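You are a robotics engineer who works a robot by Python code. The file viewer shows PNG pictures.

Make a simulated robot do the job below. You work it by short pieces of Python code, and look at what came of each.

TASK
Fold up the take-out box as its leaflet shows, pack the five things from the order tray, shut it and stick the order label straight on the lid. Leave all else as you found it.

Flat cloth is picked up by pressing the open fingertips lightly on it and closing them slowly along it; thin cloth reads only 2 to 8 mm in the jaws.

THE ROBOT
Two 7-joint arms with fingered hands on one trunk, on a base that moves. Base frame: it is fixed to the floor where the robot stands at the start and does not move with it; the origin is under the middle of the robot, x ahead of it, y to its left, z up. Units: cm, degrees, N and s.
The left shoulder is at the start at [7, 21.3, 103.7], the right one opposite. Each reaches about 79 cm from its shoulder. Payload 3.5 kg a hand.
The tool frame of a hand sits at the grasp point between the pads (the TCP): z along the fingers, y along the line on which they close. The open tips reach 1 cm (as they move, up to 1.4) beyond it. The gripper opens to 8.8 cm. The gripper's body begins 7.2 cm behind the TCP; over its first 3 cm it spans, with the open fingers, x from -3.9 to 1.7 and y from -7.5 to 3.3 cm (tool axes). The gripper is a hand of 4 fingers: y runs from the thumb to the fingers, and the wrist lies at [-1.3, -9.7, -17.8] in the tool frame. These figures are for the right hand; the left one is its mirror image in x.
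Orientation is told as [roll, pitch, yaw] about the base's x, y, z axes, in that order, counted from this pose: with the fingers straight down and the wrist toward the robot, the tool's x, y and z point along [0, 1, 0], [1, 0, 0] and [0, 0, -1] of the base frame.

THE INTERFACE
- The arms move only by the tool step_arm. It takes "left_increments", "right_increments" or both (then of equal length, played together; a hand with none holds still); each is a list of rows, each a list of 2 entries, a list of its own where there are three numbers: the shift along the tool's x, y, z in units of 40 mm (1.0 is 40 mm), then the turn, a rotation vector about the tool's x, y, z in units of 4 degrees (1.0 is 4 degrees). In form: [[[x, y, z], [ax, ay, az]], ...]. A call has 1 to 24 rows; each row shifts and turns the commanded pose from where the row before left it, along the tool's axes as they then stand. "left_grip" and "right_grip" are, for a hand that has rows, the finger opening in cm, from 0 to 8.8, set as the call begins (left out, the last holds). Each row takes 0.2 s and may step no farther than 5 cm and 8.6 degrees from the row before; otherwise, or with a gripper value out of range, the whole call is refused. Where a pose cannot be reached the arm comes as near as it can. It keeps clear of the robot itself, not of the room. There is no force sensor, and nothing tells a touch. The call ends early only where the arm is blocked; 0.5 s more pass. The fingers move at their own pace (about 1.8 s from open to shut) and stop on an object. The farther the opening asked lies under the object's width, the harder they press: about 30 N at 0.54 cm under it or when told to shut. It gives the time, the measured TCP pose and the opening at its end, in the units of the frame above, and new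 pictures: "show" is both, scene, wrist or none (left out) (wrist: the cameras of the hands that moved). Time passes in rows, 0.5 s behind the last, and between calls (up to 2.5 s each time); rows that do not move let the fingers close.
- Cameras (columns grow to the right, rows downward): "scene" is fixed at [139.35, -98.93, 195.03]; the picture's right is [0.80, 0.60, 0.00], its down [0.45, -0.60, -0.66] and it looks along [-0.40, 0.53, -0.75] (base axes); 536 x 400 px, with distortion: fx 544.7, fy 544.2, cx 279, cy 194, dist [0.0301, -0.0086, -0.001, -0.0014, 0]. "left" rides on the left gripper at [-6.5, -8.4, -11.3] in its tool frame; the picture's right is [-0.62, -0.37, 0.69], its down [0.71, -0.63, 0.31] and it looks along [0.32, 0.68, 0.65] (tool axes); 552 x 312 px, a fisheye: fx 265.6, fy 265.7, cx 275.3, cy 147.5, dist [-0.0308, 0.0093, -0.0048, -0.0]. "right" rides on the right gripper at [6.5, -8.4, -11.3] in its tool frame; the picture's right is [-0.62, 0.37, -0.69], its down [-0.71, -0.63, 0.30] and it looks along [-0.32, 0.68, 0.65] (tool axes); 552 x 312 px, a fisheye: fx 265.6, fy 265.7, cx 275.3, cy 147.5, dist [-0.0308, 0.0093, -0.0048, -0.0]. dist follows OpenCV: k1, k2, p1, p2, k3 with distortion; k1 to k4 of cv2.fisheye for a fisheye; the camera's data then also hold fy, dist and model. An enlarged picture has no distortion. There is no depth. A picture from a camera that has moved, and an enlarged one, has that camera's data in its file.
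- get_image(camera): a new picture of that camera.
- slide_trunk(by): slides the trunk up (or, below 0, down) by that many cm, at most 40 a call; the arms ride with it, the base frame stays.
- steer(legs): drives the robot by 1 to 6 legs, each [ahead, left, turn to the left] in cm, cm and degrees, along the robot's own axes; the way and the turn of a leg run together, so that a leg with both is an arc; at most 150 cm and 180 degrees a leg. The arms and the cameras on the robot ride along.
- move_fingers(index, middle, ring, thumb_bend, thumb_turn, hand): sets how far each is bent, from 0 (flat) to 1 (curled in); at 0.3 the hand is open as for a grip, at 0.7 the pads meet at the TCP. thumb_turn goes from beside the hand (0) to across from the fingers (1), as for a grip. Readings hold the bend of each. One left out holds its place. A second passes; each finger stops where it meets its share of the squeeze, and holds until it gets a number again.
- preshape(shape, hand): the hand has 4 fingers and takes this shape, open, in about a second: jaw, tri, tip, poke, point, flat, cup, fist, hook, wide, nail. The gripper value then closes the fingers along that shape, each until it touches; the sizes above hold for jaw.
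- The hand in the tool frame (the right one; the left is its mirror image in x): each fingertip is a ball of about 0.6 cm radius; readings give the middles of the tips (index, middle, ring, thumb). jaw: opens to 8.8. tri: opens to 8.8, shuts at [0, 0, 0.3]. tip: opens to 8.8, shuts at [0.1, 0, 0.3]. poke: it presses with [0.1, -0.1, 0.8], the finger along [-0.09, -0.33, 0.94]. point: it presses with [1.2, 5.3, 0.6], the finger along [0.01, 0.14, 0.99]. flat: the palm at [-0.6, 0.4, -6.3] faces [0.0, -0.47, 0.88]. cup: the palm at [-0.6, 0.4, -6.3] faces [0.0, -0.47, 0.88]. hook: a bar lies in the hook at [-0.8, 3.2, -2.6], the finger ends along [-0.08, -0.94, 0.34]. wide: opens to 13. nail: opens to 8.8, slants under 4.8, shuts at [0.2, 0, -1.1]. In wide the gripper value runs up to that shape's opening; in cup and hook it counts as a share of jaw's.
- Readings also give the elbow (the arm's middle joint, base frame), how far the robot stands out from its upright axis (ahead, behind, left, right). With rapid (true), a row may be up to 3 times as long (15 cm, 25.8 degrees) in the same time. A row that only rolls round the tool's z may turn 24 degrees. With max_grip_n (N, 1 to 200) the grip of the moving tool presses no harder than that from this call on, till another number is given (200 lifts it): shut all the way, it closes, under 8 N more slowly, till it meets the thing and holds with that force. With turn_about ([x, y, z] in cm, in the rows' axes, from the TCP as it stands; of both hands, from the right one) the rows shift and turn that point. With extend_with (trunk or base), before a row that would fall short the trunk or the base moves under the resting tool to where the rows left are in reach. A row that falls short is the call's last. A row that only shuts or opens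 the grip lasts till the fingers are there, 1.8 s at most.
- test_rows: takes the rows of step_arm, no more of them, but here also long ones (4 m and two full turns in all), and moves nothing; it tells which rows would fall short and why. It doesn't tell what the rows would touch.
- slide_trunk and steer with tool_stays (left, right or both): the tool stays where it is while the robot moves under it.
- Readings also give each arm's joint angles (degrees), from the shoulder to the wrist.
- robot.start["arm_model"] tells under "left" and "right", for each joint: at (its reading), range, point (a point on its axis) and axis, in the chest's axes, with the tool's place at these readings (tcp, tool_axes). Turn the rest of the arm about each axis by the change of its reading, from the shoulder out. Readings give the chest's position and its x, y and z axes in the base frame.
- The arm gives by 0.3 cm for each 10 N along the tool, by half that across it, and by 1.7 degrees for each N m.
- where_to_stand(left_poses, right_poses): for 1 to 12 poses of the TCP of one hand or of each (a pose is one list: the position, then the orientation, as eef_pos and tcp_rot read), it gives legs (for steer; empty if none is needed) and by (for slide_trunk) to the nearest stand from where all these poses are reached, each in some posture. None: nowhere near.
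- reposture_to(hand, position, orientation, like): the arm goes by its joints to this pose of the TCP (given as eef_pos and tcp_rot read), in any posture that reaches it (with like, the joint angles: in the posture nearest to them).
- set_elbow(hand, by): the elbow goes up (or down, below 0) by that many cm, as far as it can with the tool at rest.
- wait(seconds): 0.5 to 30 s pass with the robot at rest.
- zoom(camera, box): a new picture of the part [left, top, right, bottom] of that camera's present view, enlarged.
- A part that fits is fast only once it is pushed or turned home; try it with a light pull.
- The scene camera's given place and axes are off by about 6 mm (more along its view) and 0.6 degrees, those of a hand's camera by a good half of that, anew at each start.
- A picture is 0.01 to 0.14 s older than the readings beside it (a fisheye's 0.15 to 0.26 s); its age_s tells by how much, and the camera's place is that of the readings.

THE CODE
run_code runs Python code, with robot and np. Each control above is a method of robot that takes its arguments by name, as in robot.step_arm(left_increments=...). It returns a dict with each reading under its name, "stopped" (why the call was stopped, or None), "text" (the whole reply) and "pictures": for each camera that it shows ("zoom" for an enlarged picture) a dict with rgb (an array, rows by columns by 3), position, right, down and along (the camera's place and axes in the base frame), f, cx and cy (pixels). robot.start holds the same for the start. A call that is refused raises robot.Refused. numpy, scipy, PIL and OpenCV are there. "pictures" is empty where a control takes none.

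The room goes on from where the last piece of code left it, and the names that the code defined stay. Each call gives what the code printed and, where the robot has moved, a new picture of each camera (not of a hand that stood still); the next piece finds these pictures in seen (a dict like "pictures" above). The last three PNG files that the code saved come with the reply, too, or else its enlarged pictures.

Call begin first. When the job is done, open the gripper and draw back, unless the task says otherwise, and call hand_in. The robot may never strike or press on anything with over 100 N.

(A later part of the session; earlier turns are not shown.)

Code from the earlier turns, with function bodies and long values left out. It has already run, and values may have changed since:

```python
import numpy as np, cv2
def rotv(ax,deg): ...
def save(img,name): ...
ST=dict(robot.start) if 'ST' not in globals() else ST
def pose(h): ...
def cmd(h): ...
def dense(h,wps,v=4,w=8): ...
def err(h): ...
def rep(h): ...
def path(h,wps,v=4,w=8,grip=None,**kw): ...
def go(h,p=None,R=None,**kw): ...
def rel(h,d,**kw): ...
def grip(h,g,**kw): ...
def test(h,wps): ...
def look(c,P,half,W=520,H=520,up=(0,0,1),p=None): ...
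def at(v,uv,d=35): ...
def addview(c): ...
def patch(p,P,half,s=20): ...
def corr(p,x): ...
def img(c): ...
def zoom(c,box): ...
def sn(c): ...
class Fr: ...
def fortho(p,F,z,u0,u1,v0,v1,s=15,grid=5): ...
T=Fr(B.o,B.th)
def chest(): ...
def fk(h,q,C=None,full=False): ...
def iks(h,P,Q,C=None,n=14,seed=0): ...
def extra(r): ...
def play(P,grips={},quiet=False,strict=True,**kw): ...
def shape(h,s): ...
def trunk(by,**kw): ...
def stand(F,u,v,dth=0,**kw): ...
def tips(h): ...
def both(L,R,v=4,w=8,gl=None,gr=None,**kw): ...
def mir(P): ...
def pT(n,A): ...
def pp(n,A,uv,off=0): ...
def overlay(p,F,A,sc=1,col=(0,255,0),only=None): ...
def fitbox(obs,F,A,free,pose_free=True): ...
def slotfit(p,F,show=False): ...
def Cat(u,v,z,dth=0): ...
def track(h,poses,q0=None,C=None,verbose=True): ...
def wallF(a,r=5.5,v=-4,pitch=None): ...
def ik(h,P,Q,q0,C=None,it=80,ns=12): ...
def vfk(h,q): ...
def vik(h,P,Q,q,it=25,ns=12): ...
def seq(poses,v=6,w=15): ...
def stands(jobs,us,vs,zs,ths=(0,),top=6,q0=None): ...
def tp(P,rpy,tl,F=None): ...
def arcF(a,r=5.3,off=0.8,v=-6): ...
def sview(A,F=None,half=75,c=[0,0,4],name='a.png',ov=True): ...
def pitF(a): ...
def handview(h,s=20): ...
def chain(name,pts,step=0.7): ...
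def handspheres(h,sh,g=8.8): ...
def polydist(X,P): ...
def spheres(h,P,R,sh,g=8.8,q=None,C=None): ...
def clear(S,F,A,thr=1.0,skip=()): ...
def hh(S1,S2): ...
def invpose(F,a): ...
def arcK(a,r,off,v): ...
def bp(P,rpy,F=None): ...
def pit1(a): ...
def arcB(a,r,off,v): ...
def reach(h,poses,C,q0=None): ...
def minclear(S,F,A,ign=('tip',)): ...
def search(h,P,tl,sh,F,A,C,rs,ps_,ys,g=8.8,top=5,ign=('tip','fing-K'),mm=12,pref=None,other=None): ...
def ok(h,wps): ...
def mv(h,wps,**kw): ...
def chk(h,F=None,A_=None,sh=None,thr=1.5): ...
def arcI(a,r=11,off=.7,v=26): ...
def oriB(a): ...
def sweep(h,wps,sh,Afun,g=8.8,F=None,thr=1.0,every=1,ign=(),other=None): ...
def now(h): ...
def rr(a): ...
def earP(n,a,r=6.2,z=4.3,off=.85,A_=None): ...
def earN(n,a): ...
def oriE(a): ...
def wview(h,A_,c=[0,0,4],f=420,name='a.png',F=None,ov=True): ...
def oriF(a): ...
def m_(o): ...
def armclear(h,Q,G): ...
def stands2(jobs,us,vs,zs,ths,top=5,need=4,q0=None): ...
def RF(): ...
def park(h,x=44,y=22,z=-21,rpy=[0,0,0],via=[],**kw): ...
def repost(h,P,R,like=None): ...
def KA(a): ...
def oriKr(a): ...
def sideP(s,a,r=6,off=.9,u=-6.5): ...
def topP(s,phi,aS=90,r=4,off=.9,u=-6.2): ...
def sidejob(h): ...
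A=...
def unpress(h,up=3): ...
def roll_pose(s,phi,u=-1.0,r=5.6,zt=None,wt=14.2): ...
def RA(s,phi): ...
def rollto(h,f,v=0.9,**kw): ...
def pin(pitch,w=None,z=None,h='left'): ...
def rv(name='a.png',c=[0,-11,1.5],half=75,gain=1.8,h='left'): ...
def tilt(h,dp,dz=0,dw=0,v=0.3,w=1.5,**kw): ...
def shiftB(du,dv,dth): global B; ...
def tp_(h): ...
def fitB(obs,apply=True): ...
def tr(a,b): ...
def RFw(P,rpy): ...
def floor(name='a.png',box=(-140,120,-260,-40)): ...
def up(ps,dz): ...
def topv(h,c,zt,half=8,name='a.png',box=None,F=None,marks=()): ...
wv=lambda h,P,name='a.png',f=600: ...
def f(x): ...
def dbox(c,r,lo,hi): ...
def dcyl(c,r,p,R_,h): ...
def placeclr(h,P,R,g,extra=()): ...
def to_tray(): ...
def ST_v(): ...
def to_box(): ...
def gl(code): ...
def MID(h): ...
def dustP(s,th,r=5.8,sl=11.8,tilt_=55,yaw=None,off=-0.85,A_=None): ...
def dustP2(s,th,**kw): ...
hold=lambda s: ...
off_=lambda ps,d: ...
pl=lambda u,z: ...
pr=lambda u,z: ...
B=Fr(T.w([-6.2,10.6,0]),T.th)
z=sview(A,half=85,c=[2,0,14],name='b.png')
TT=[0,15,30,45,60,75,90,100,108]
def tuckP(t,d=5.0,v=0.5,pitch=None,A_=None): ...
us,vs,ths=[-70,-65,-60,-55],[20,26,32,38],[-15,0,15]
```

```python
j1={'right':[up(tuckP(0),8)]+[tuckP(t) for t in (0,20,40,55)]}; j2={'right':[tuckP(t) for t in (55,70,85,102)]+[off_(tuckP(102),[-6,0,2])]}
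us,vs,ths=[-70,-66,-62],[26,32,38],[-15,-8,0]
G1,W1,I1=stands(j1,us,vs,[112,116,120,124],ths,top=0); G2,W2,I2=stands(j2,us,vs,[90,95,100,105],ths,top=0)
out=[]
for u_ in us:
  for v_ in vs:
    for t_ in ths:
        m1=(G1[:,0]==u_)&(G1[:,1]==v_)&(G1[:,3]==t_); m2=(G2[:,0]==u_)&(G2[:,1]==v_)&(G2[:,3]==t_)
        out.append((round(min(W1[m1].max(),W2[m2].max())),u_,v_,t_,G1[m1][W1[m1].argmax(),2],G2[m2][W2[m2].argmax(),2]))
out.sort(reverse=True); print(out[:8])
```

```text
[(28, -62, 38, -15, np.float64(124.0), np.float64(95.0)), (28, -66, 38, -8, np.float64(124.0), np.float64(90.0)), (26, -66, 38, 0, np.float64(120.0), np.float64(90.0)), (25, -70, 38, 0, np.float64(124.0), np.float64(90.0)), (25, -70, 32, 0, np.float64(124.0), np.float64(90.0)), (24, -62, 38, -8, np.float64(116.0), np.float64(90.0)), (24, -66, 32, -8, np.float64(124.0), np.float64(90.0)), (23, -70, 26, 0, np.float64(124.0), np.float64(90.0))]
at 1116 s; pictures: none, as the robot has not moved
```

```python
shape('left','jaw'); shape('right','jaw')
trunk(5)
both([RFw([48,22,-16],[0,0,-25])],[RFw([50,-18,-8],[0,-10,10])],v=3,w=5,gr=4.0)
print(T.l(pose('left')[0]),T.l(pose('right')[0]))
stand(T,-76,38,dth=-12); stand(T,-64,38,dth=-12)
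print(B.l(pose('left')[0]),B.l(pose('right')[0]),ST['chest position'])
W=[bp([0,0.5,41],[0,-12,0]),up(tuckP(0),8)]
sweep('right',W,'jaw',A,g=4,thr=3,other=now('left'))
mv('right',W,v=3,w=5)
a=wview('right',A,c=[10,0,28],f=450,name='a.png'); a=wview('left',A,c=[5,0,20],f=600,name='b.png')
```

```text
[] None [-10.81, -10.31, 122.36]
left pos [32.62, 18.45, 106.35] rot [-0.1, 0.1, -16.3] open 8.33 err [-0.12 -0.08 -0.01] [-0.1  0.1  0.1] J [156, 29, 5, 124, 6, -1, -42] t 1121.3
right pos [40.54, -20.96, 114.3] rot [-0.1, -10.2, 18.6] open 4.03 err [-0.16 -0.24 -0.06] [-0.  -0.2 -0. ] J [145, 47, 53, 127, 54, 11, -24] t 1121.3
[-29.99  32.19  28.02] [-28.17  -7.97  35.97]
[] None [-13.48, 17.21, -3.8] [-75.74  37.99]
[] None [-1.65, 19.17, -2.9] [-63.75  38.12]
[-6.45 39.81 28.06] [-13.72   0.2   35.92] [-1.64, 19.25, 122.51]
0 [133, 31, 57, 89, 46, -2, -40] 0.0 {}
1 [120, 11, 50, 49, 38, -19, -47] 0.0 {}
right pos [70.22, 3.08, 117.16] rot [0.0, -9.9, 10.1] open 4.03 err [ 0.37 -0.09 -0.03] [-0.   0.1 -0. ] J [121, 10, 48, 50, 37, -20, -46] t 1129.1
at 1129 s; pictures: scene, right, left, a.png, b.png
```

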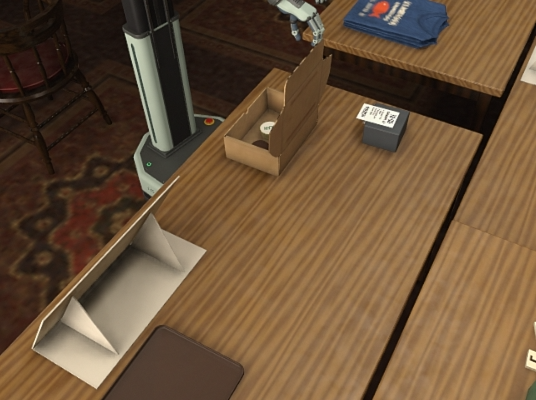

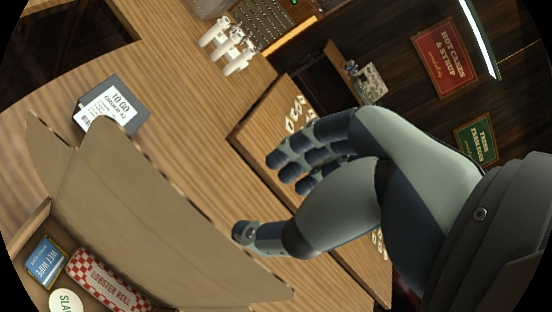

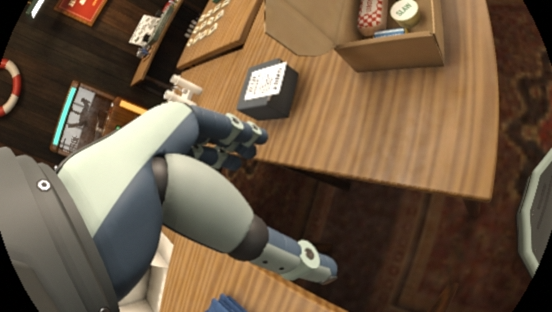

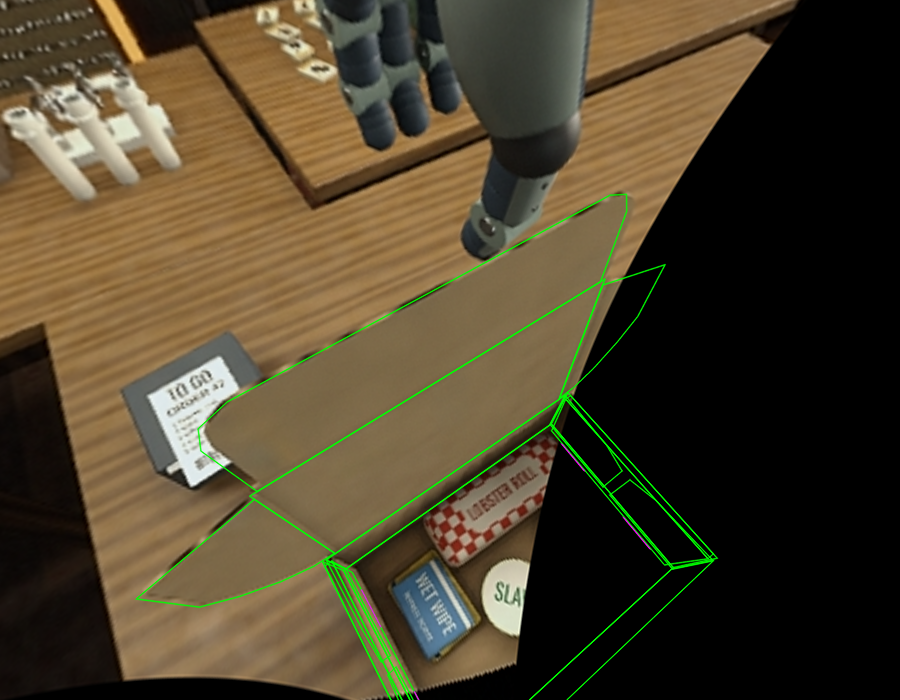

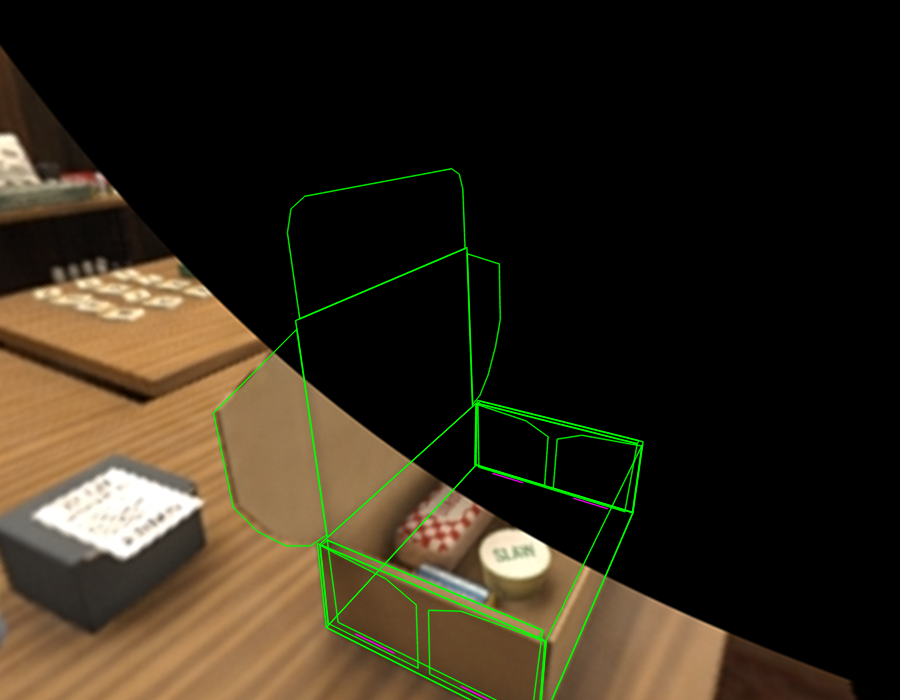

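```python
mv('left',[bp([2,36,25],[-55,0,-15])],v=3,w=5)
mv('right',[up(tuckP(0),4),tuckP(0)],v=1.2)
grip('right',0.0,max_grip_n=200); print([B.l(t).round(2) for t in tips('right')])
mv('right',[tuckP(t) for t in (10,20,30)],v=0.4,w=2.5)
print([B.l(t).round(2) for t in tips('right')])
a=wview('left',dict(A,T=30),c=[5,0,20],f=750,name='a.png')
```

```text
left pos [55.76, 36.74, 102.94] rot [-55.0, 0.1, -4.9] open 8.33 err [ 0.15  0.05 -0.39] [ 0.   0.1 -0. ] J [120, 51, 22, 95, -21, -16, -14] t 1132.5
right pos [70.12, 3.09, 109.35] rot [0.0, -9.9, 10.1] open 4.03 err [ 0.27 -0.08  0.16] [-0.   0.1 -0. ] J [114, 14, 50, 57, 33, -8, -46] t 1135.2
right pos [70.05, 3.14, 109.28] rot [0.0, -9.9, 10.5] open 0.02 err [ 0.2  -0.03  0.09] [-0.   0.1  0.4] J [114, 14, 50, 58, 33, -9, -46] t 1137.7
[array([10.59,  0.93, 30.75]), array([10.71, -0.6 , 30.69]), array([10.75, -1.97, 30.87]), array([ 9.72,  0.43, 30.62])]
right pos [67.48, 2.57, 108.99] rot [0.0, -34.3, 10.2] open 0.02 err [ 0.24 -0.14  0.38] [ 0.  -0.   0.1] J [114, 32, 48, 89, 8, 29, -52] t 1140.3
[array([ 8.18,  0.87, 30.67]), array([ 8.21, -0.33, 30.63]), array([ 8.06, -2.03, 30.86]), array([ 7.35,  0.29, 30.27])]
at 1140 s; pictures: scene, right, left, a.png
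```

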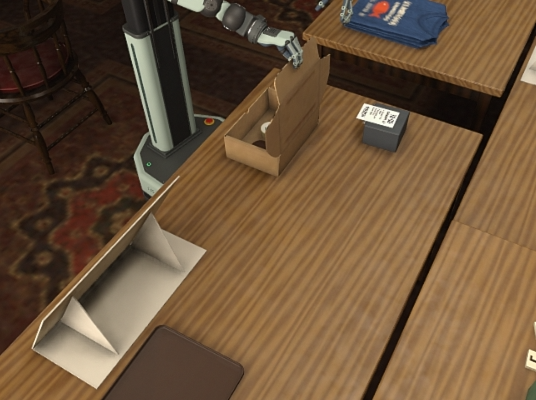

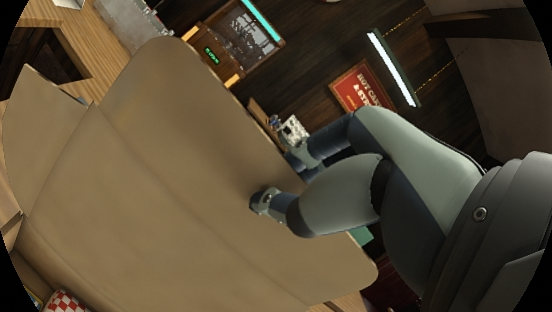

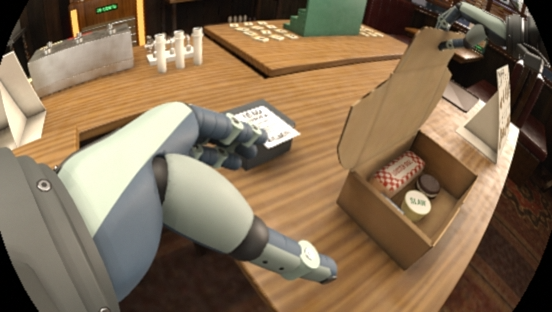

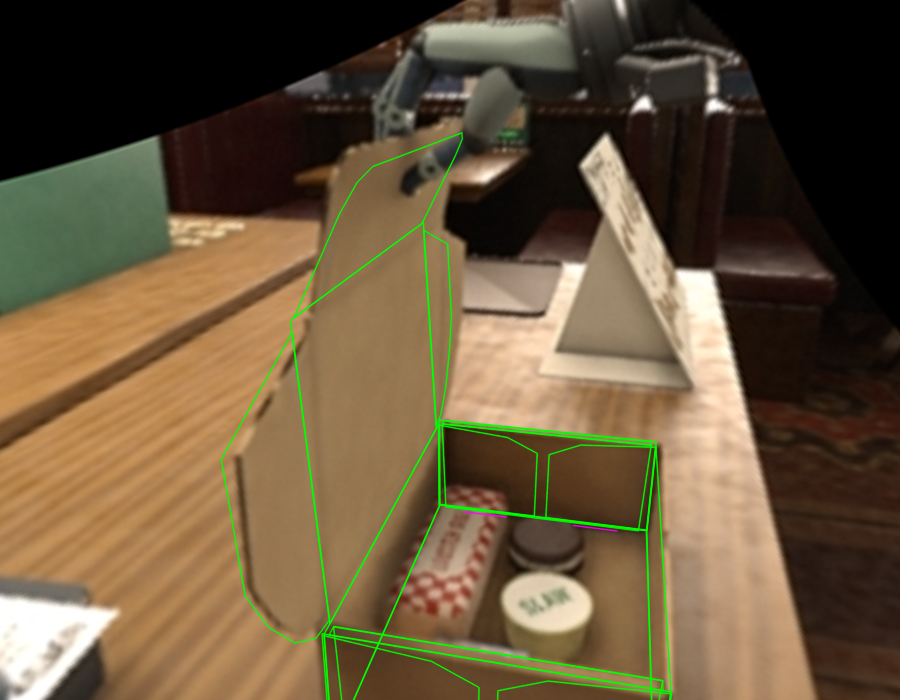

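```python
z=look('left',B.w([7,0,30]),42,W=1000,H=800); save(overlay(z,B,dict(A,L=2.5,T=4)),'a.png')
z=look('scene',B.w([7,0,28]),40,W=1000,H=800); save(overlay(z,B,dict(A,L=2.5,T=4)),'b.png')
print(err('right'),ST['right_fingertips'])
```

```text
(array([ 0.24, -0.14,  0.38]), array([ 0. , -0. ,  0.1])) [[0.55, 0.41, 0.27], [-0.65, 0.41, 0.32], [-2.35, 0.42, 0.04], [-0.03, -0.5, 0.13]]
at 1140 s; pictures: a.png, b.png
```

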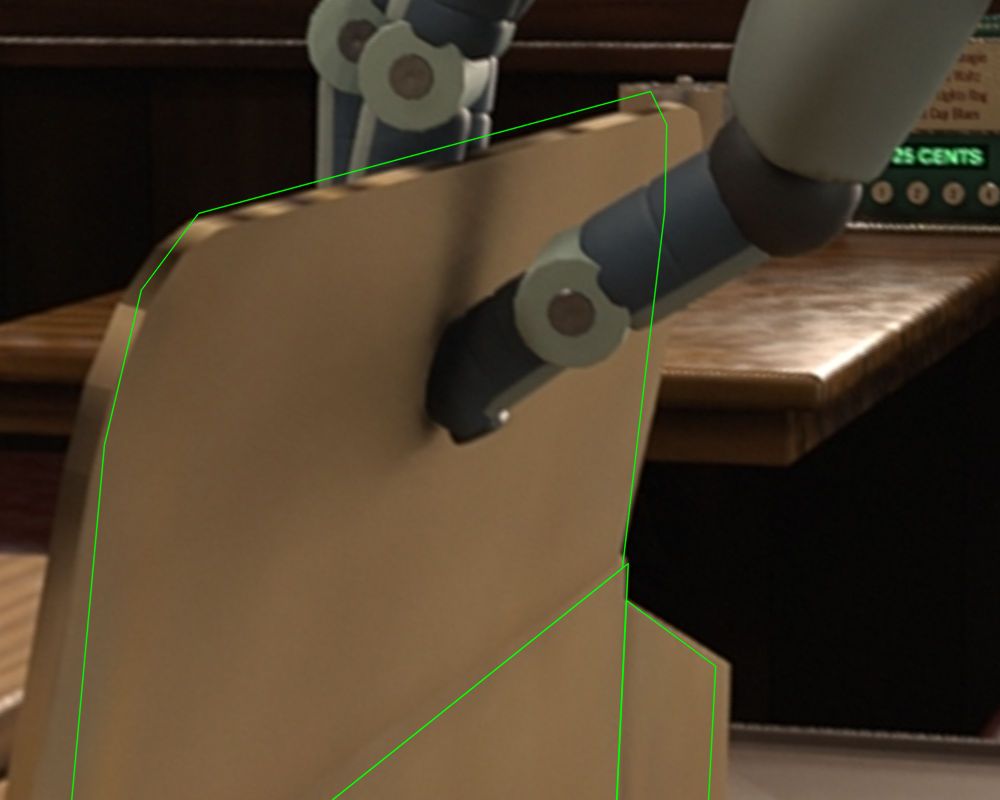

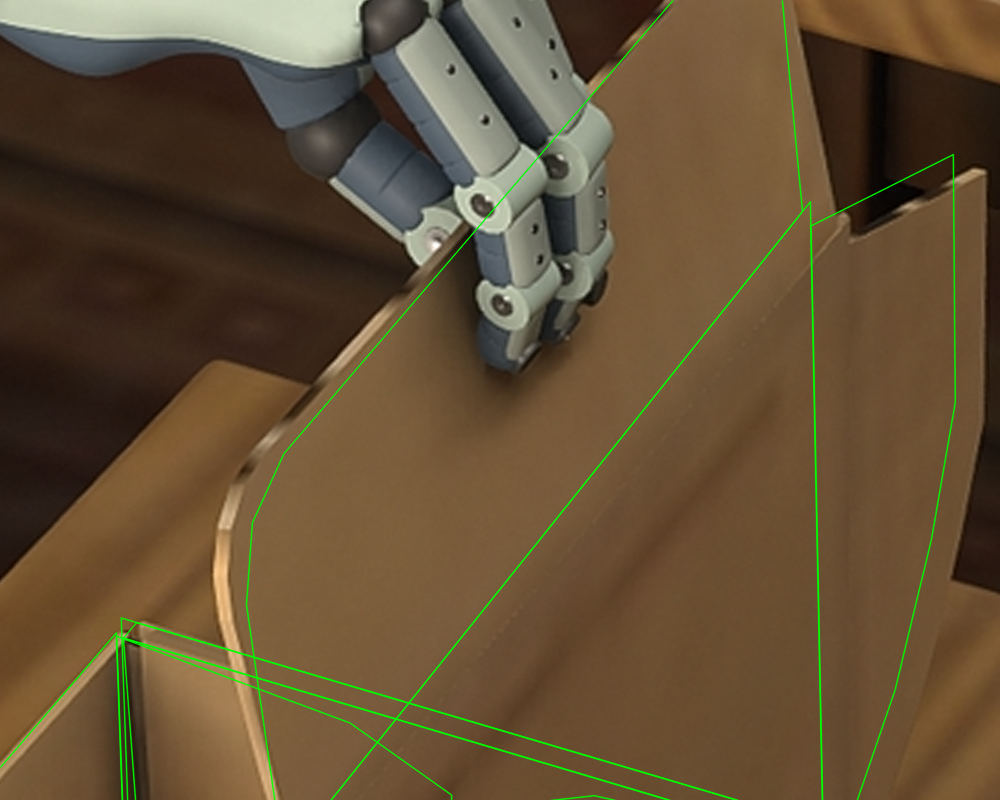

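```python
mv('right',[tuckP(42,pitch=-45),tuckP(55,pitch=-52)],v=0.35,w=2.5)
print([B.l(t).round(2) for t in tips('right')])
z=look('scene',B.w([5,0,22]),70,W=1000,H=800); save(overlay(z,B,dict(A,T=55)),'b.png')
a=wview('left',dict(A,T=55),c=[5,0,20],f=750,name='a.png')
```

```text
right pos [65.74, 2.33, 108.12] rot [0.1, -52.5, 10.0] open 0.02 err [ 0.21 -0.07  0.95] [ 0.1 -0.5 -0. ] J [107, 32, 36, 95, -34, 45, -74] t 1142.4
[array([ 6.44,  0.85, 29.94]), array([ 6.45, -0.5 , 29.95]), array([ 6.25, -2.01, 30.07]), array([ 5.69,  0.39, 29.28])]
at 1142 s; pictures: scene, right, b.png, a.png
```

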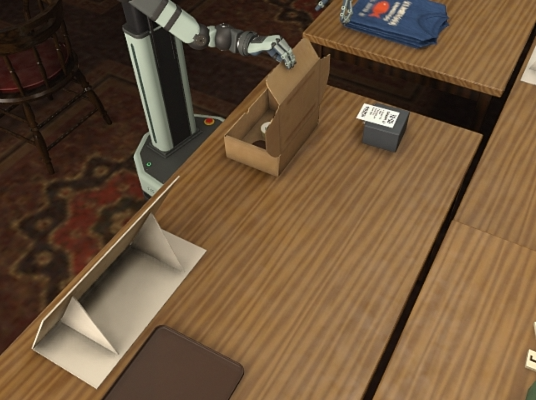

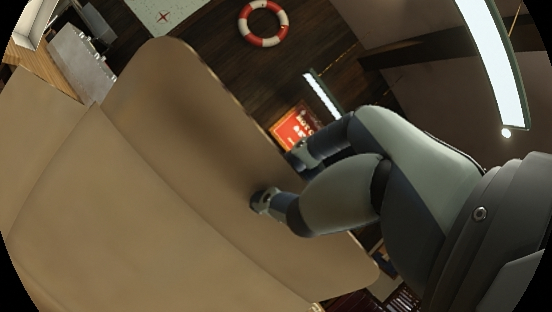

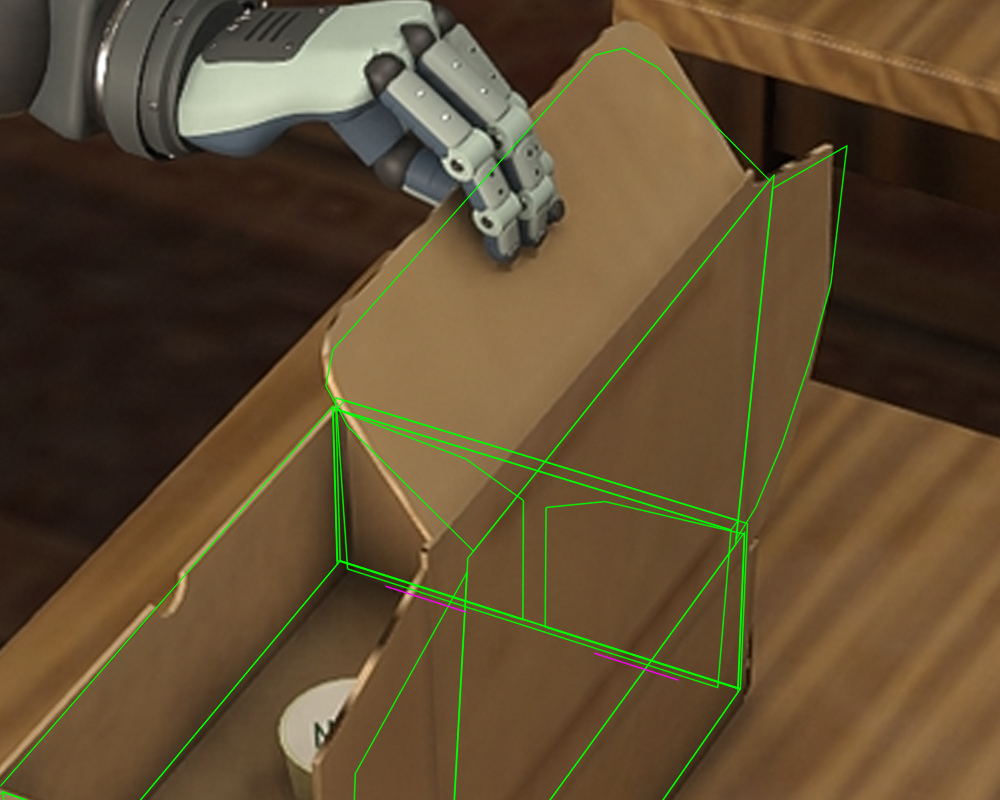

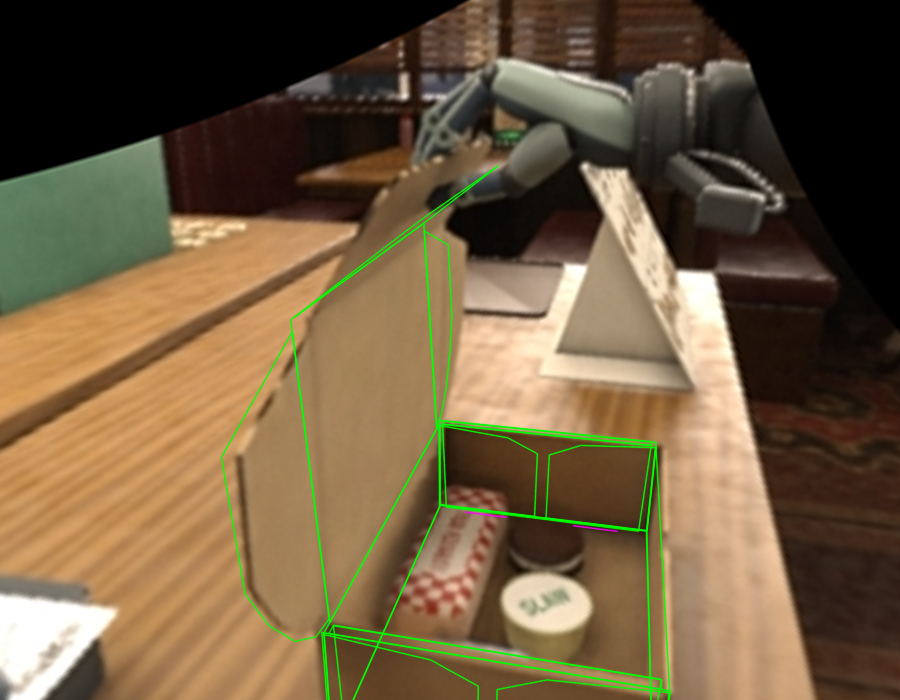

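```python
for t,pt in ((60,-58),(66,-64)):
    mv('right',[tuckP(t,pitch=pt,d=5.2)],v=0.3,w=2.5)
    print([B.l(t).round(2) for t in tips('right')],ST['right_fingertips'])
    if err('right')[0][2]>1.25: break
z=look('scene',B.w([5,0,22]),70,W=1000,H=800); save(overlay(z,B,dict(A,T=55)),'b.png')
a=wview('left',dict(A,T=55),c=[5,0,20],f=750,name='a.png')
```

```text
right pos [65.06, 2.25, 107.61] rot [-0.2, -58.3, 10.4] open 0.02 err [-0.04 -0.07  0.71] [-0.1 -0.3  0.1] J [103, 30, 31, 92, -50, 48, -82] t 1143.5
[array([ 5.74,  0.9 , 29.48]), array([ 5.75, -0.45, 29.49]), array([ 5.54, -1.96, 29.6 ]), array([ 5.06,  0.43, 28.75])] [[0.46, 0.43, 0.31], [-0.89, 0.44, 0.31], [-2.4, 0.42, 0.08], [0.0, -0.55, 0.12]]
right pos [65.03, 2.18, 107.01] rot [-0.3, -64.3, 10.4] open 0.02 err [ 0.22 -0.09  0.61] [-0.1 -0.3  0. ] J [97, 27, 29, 87, -65, 49, -89] t 1144.5
[array([ 5.67,  0.83, 28.93]), array([ 5.68, -0.52, 28.94]), array([ 5.37, -2.04, 29.05]), array([ 5.2 ,  0.42, 28.2 ])] [[0.46, 0.43, 0.31], [-0.89, 0.44, 0.31], [-2.41, 0.4, -0.01], [0.05, -0.44, 0.2]]
at 1144 s; pictures: scene, right, b.png, a.png
```

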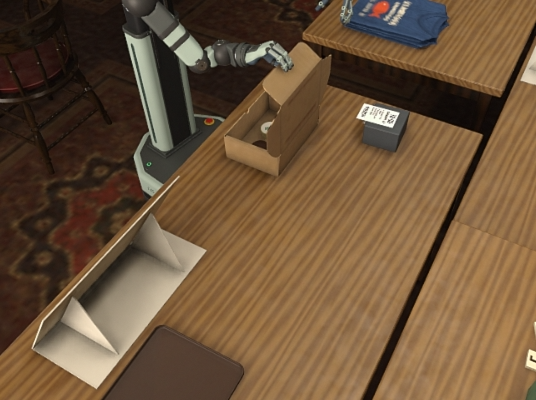

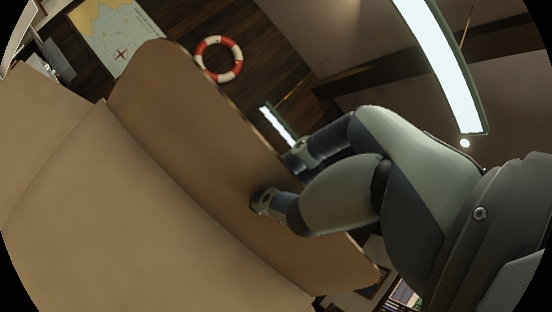

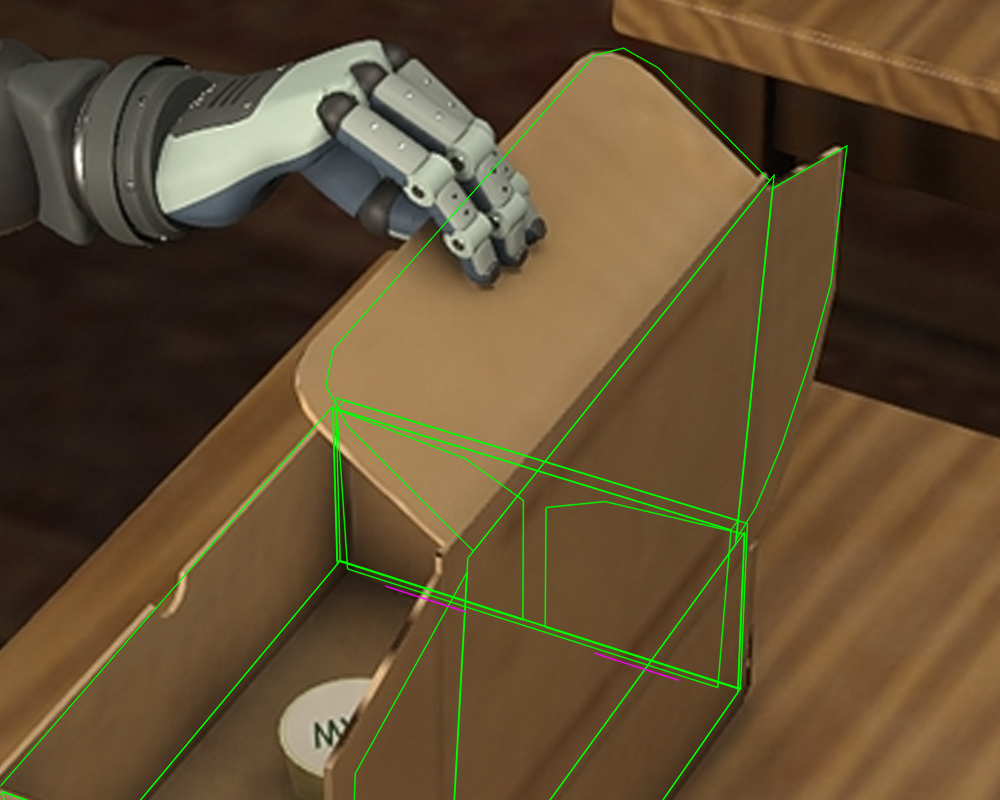

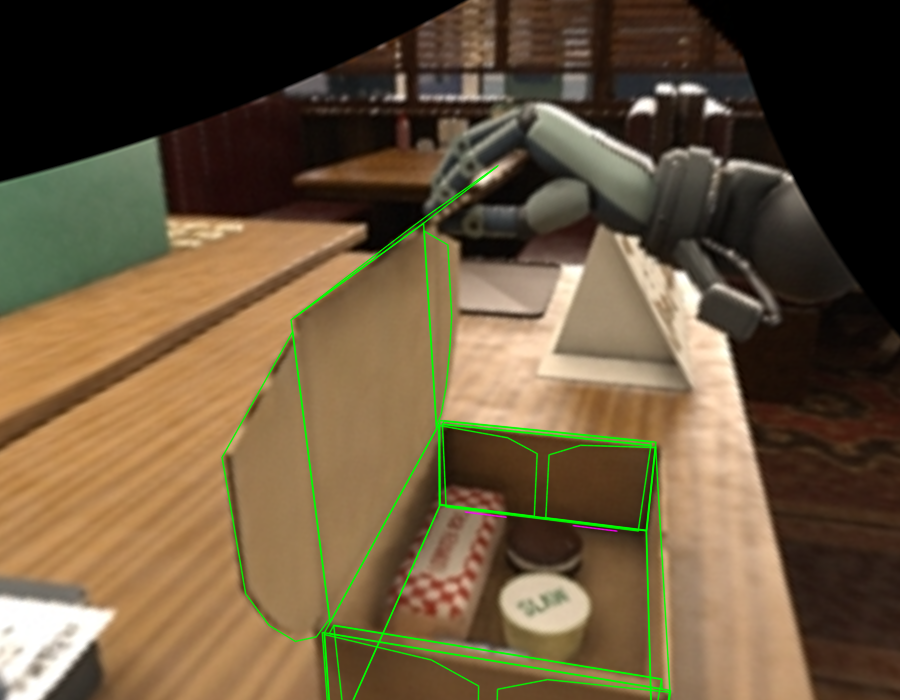

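```python
print(T.l(ST['right_elbow']),T.l(ST['left_elbow']),ST['chest position'])
W=[tuckP(t,pitch=pt,d=5.2) for t,pt in ((80,-68),(92,-73),(104,-80))]
sweep('right',W,'jaw',lambda i:dict(A,T=(74,88,100)[i]),g=0.3,thr=4,ign=('tip','ttip','fing-T','thumb-T'))
print(ok('right',W))
```

```text
[-37.58  -1.44  45.21] [-30.11  75.86  51.44] [-1.71, 19.47, 122.53]
0 [87, 28, 35, 81, -72, 44, -97] 0.0 {'palm-T': 3.8}
1 [77, 28, 45, 74, -76, 36, -103] 0.0 {'palm-T': 4.0}
2 [65, 25, 57, 61, -79, 25, -105] 0.0 {}
True
at 1144 s; pictures: scene
```

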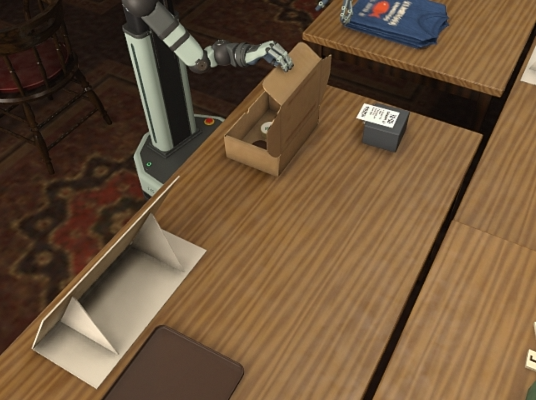

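```python
for w_ in W[:2]:
    mv('right',[w_],v=0.35,w=2.5); print([B.l(t).round(2) for t in tips('right')])
z=look('scene',B.w([5,0,22]),70,W=1000,H=800); save(overlay(z,B,dict(A,T=88)),'b.png')
a=wview('left',dict(A,T=88),c=[5,0,20],f=750,name='a.png')
```

```text
right pos [64.41, 2.15, 105.72] rot [-0.2, -68.3, 10.1] open 0.02 err [ 0.03 -0.05  0.53] [-0.  -0.3 -0.2] J [91, 24, 27, 81, -75, 49, -94] t 1145.7
[array([ 4.94,  0.97, 27.6 ]), array([ 4.86, -0.44, 27.58]), array([ 4.71, -1.89, 27.7 ]), array([ 4.6 ,  0.39, 26.74])]
right pos [64.51, 2.01, 104.46] rot [-1.2, -73.4, 11.2] open 0.02 err [ 0.27 -0.16  0.38] [-0.3 -0.5 -0.1] J [82, 25, 35, 74, -80, 43, -100] t 1146.9
[array([ 4.99,  0.82, 26.37]), array([ 4.91, -0.59, 26.34]), array([ 4.6 , -1.99, 26.45]), array([ 4.73,  0.23, 25.48])]
at 1147 s; pictures: scene, right, b.png, a.png
```

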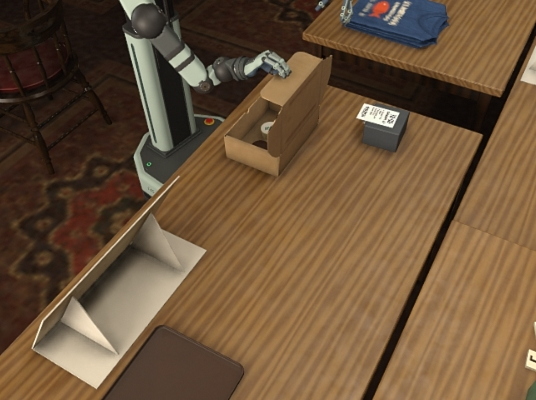

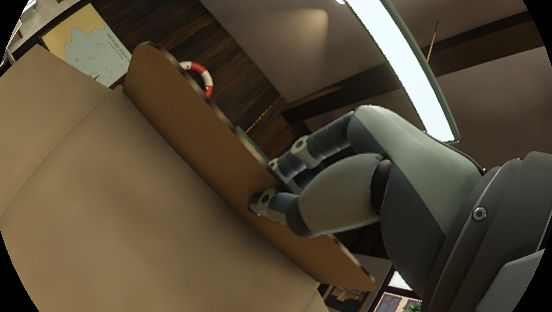

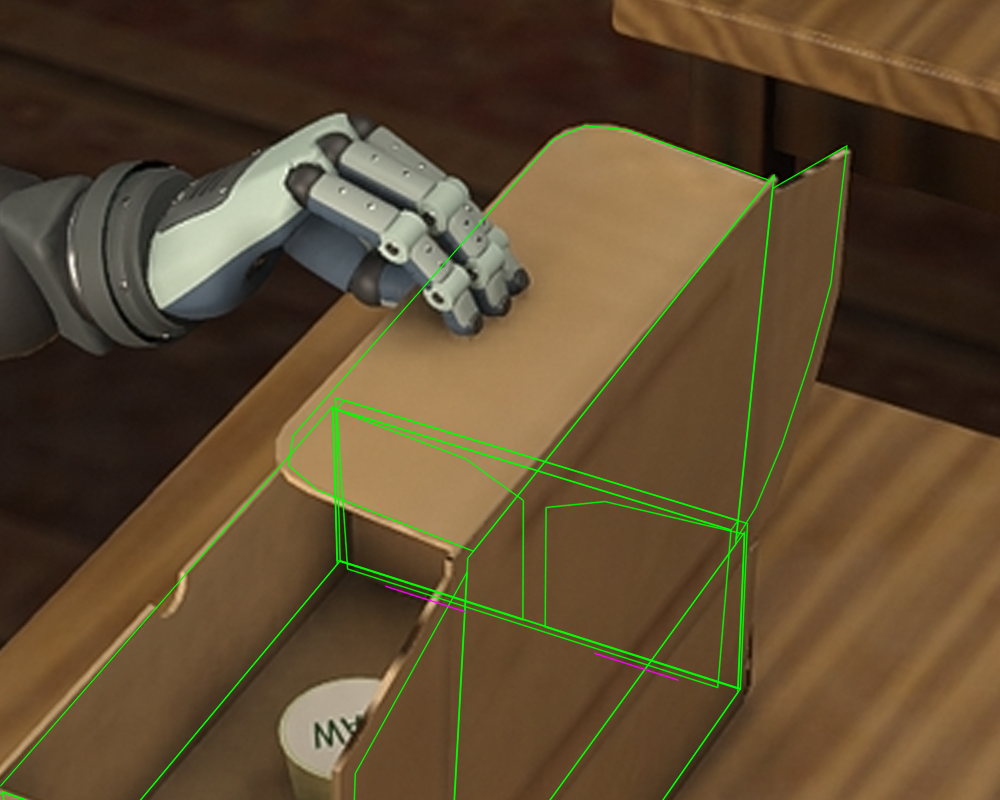

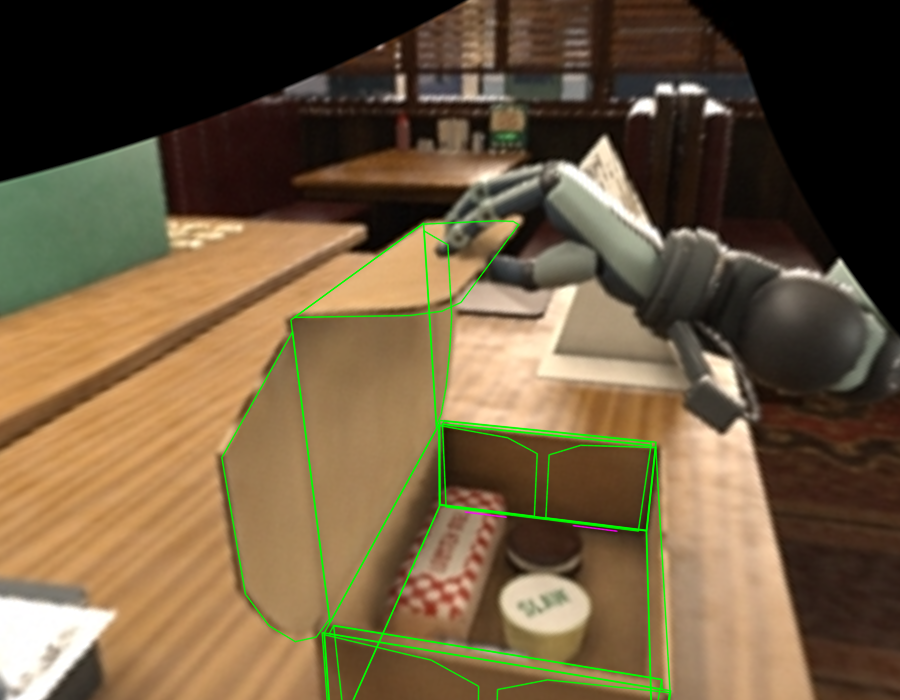

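```python
mv('right',[tuckP(108,pitch=-82,d=5.2)],v=0.35,w=2.5); print([B.l(t).round(2) for t in tips('right')])
a=wview('left',dict(A,T=105),c=[5,0,20],f=750,name='a.png')
mv('right',[tuckP(92,pitch=-73,d=5.2),tuckP(76,pitch=-66,d=5.2)],v=0.5,w=3)
grip('right',4.0)
P,R=cmd('right'); mv('right',[(P-R[:,2]*5.5,R)],v=1)
a=wview('left',dict(A,T=70),c=[5,0,20],f=750,name='b.png')
```

```text
right pos [64.53, 2.2, 103.43] rot [-3.3, -83.0, 13.1] open 0.02 err [0.13 0.   0.83] [-0.2 -1.1 -0.3] J [67, 21, 48, 54, -85, 32, -101] t 1148.4
[array([ 5.  ,  1.  , 25.38]), array([ 5.08, -0.41, 25.47]), array([ 4.62, -1.98, 25.39]), array([ 4.89,  0.41, 24.47])]
right pos [64.67, 2.03, 105.78] rot [-0.9, -66.2, 10.7] open 0.02 err [ 0.2  -0.18  0.23] [-0.3 -0.3 -0.2] J [83, 34, 49, 86, -64, 37, -104] t 1150.0
right pos [64.69, 2.04, 105.76] rot [-0.3, -66.1, 10.1] open 4.0 err [ 0.22 -0.17  0.21] [-0.1 -0.1 -0.3] J [83, 34, 50, 86, -64, 37, -104] t 1151.8
right pos [59.92, 1.28, 107.98] rot [-0.3, -66.1, 10.1] open 4.01 err [ 0.39 -0.05  0.19] [-0.1 -0.1 -0.3] J [86, 41, 46, 101, -72, 39, -116] t 1154.2
at 1154 s; pictures: scene, right, a.png, b.png
```

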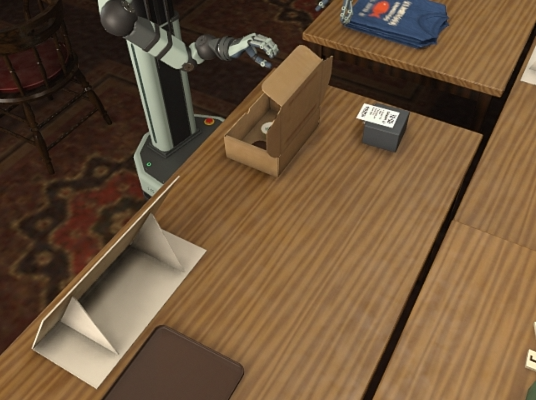

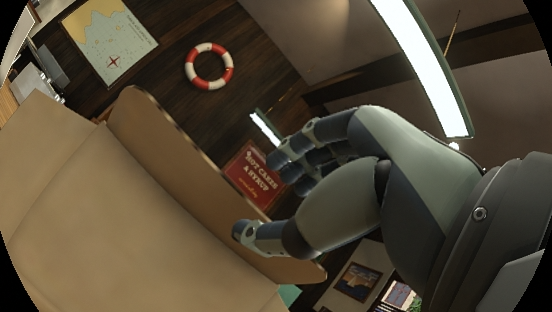

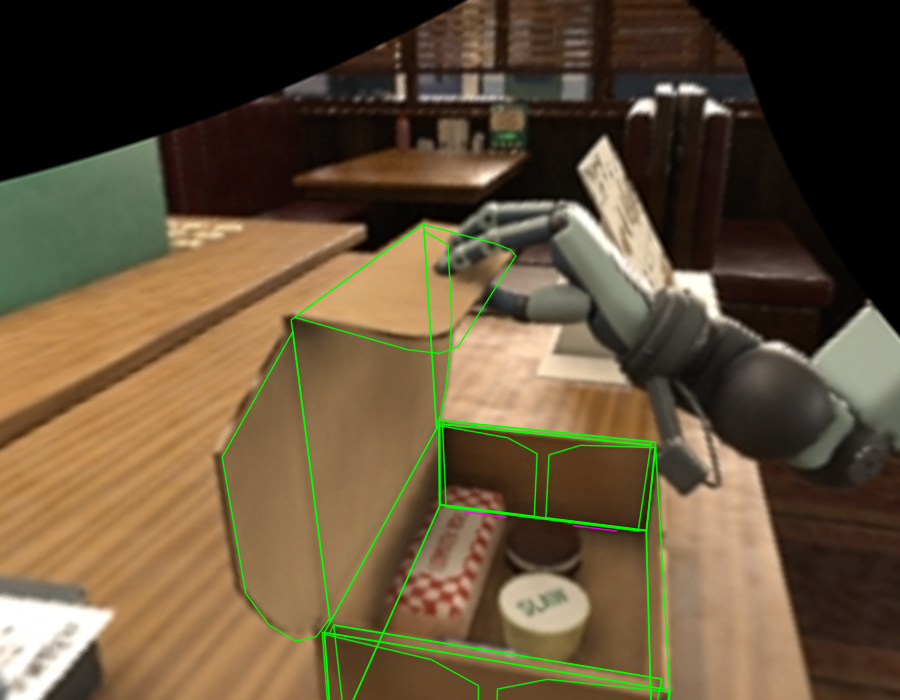

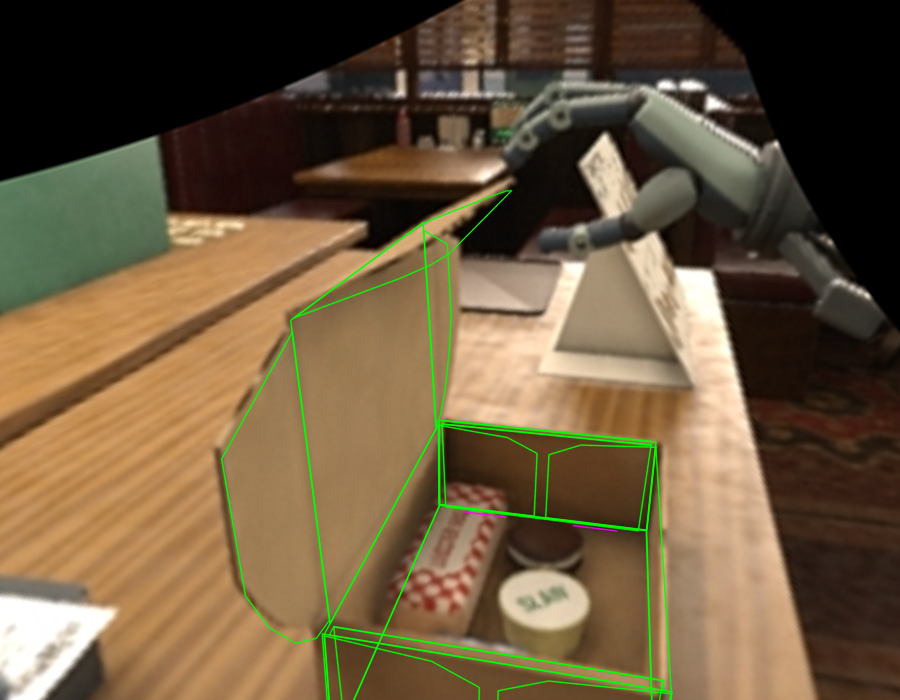

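```python
A.update(T=63)
P,R=cmd('right'); mv('right',[(P+B.R@[-4,0,3],B.rot([0,-45,0])),bp([-10,-8,34],[0,-15,10])],v=2,w=5)
z=sview(A,half=85,c=[2,0,14],name='b.png')
a=wview('right',A,c=[3,0,14],f=480,name='a.png')
def dpin(s,th,L=None,r=5.3,sl=11.3,psi=65,yaw=None,kap=1.0):
    n='Dl' if s>0 else 'Dr'; L=A['L'] if L is None else L
    q=pp(n,dict(A,**{n:th,'L':L}),(17.15+sl,s*(12.2+r)),0)
    y=np.interp(th,[0,25,60,95],[12,38,55,70]) if yaw is None else yaw
    R=rotv(B.R@[0,-1.,0],L*kap)@B.rot([-s*psi,0,s*y]); return (B.w(q)-R@[0,0,.3],R)
def ptest(th,L=None,**kw):
    L=A['L'] if L is None else L; A_=dict(A,Dl=th,Dr=th,L=L)
    Sl=spheres('left',*dpin(1,th,L,**kw),'jaw',0.3); Sr=spheres('right',*dpin(-1,th,L,**kw),'jaw',0.3)
    print(th,L,kw,B.l(dpin(1,th,L,**kw)[0]).round(1),{k:v for k,v in clear(Sl,B,A_,2).items() if not k.endswith('Dl')},hh(Sl,Sr))
for psi in (45,55,65):
    for th in (0,30,60,95): ptest(th,psi=psi)
    for L in (20,30,40): ptest(95,L,psi=psi)
```

```text
right pos [51.65, -8.75, 112.41] rot [0.0, -15.2, 20.2] open 4.07 err [ 0.12 -0.02  0.08] [ 0.1 -0.2  0.1] J [136, 64, 51, 112, 38, 3, -64] t 1157.0
0 -3 {'psi': 45} [ 9.6 17.7 19.6] {} (33.4, 'tip', 'tip')
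30 -3 {'psi': 45} [ 6.8 17.  19.8] {} (23.7, 'cam', 'cam')
60 -3 {'psi': 45} [ 4.8 15.  19.9] {} (15.3, 'cam', 'cam')
95 -3 {'psi': 45} [ 4.1 11.8 19.9] {} (5.2, 'cam', 'cam')
95 20 {'psi': 45} [-0.1 11.8 17.1] {} (5.2, 'cam', 'cam')
95 30 {'psi': 45} [-1.5 11.8 15.4] {} (5.2, 'cam', 'cam')
95 40 {'psi': 45} [-2.6 11.8 13.4] {} (5.2, 'cam', 'cam')
0 -3 {'psi': 55} [ 9.5 17.7 19.6] {} (33.6, 'tip', 'tip')
30 -3 {'psi': 55} [ 6.8 17.  19.8] {} (27.2, 'cam', 'cam')
60 -3 {'psi': 55} [ 4.8 15.  19.9] {} (17.9, 'cam', 'cam')
95 -3 {'psi': 55} [ 4.1 11.8 19.9] {} (6.7, 'cam', 'cam')
95 20 {'psi': 55} [-0.1 11.8 17. ] {} (6.7, 'cam', 'cam')
95 30 {'psi': 55} [-1.5 11.8 15.3] {} (6.7, 'cam', 'cam')
95 40 {'psi': 55} [-2.6 11.8 13.4] {'palm-F': 1.5, 'palm-Fl': 1.6, 'palm-Sl': 1.3, 'palm-Gl': 1.5, 'palm-Il': 1.7} (6.7, 'cam', 'cam')
0 -3 {'psi': 65} [ 9.5 17.8 19.6] {} (33.6, 'ttip', 'ttip')
30 -3 {'psi': 65} [ 6.8 17.  19.7] {} (30.4, 'cam', 'cam')
60 -3 {'psi': 65} [ 4.8 15.  19.8] {} (20.3, 'cam', 'cam')
95 -3 {'psi': 65} [ 4.1 11.8 19.9] {} (8.2, 'cam', 'cam')
95 20 {'psi': 65} [-0.1 11.8 17. ] {} (8.2, 'cam', 'cam')
95 30 {'psi': 65} [-1.5 11.8 15.3] {} (8.2, 'cam', 'cam')
95 40 {'psi': 65} [-2.6 11.8 13.3] {'palm-F': 0.1, 'thumb-F': 1.9, 'palm-Fl': 0.2, 'palm-Sl': -0.0, 'palm-Gl': 0.3, 'thumb-Gl': 1.8, 'palm-Il': 0.6, 'thumb-Il': 1.9} (8.2, 'cam', 'cam')
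at 1157 s; pictures: scene, right, b.png, a.png
```

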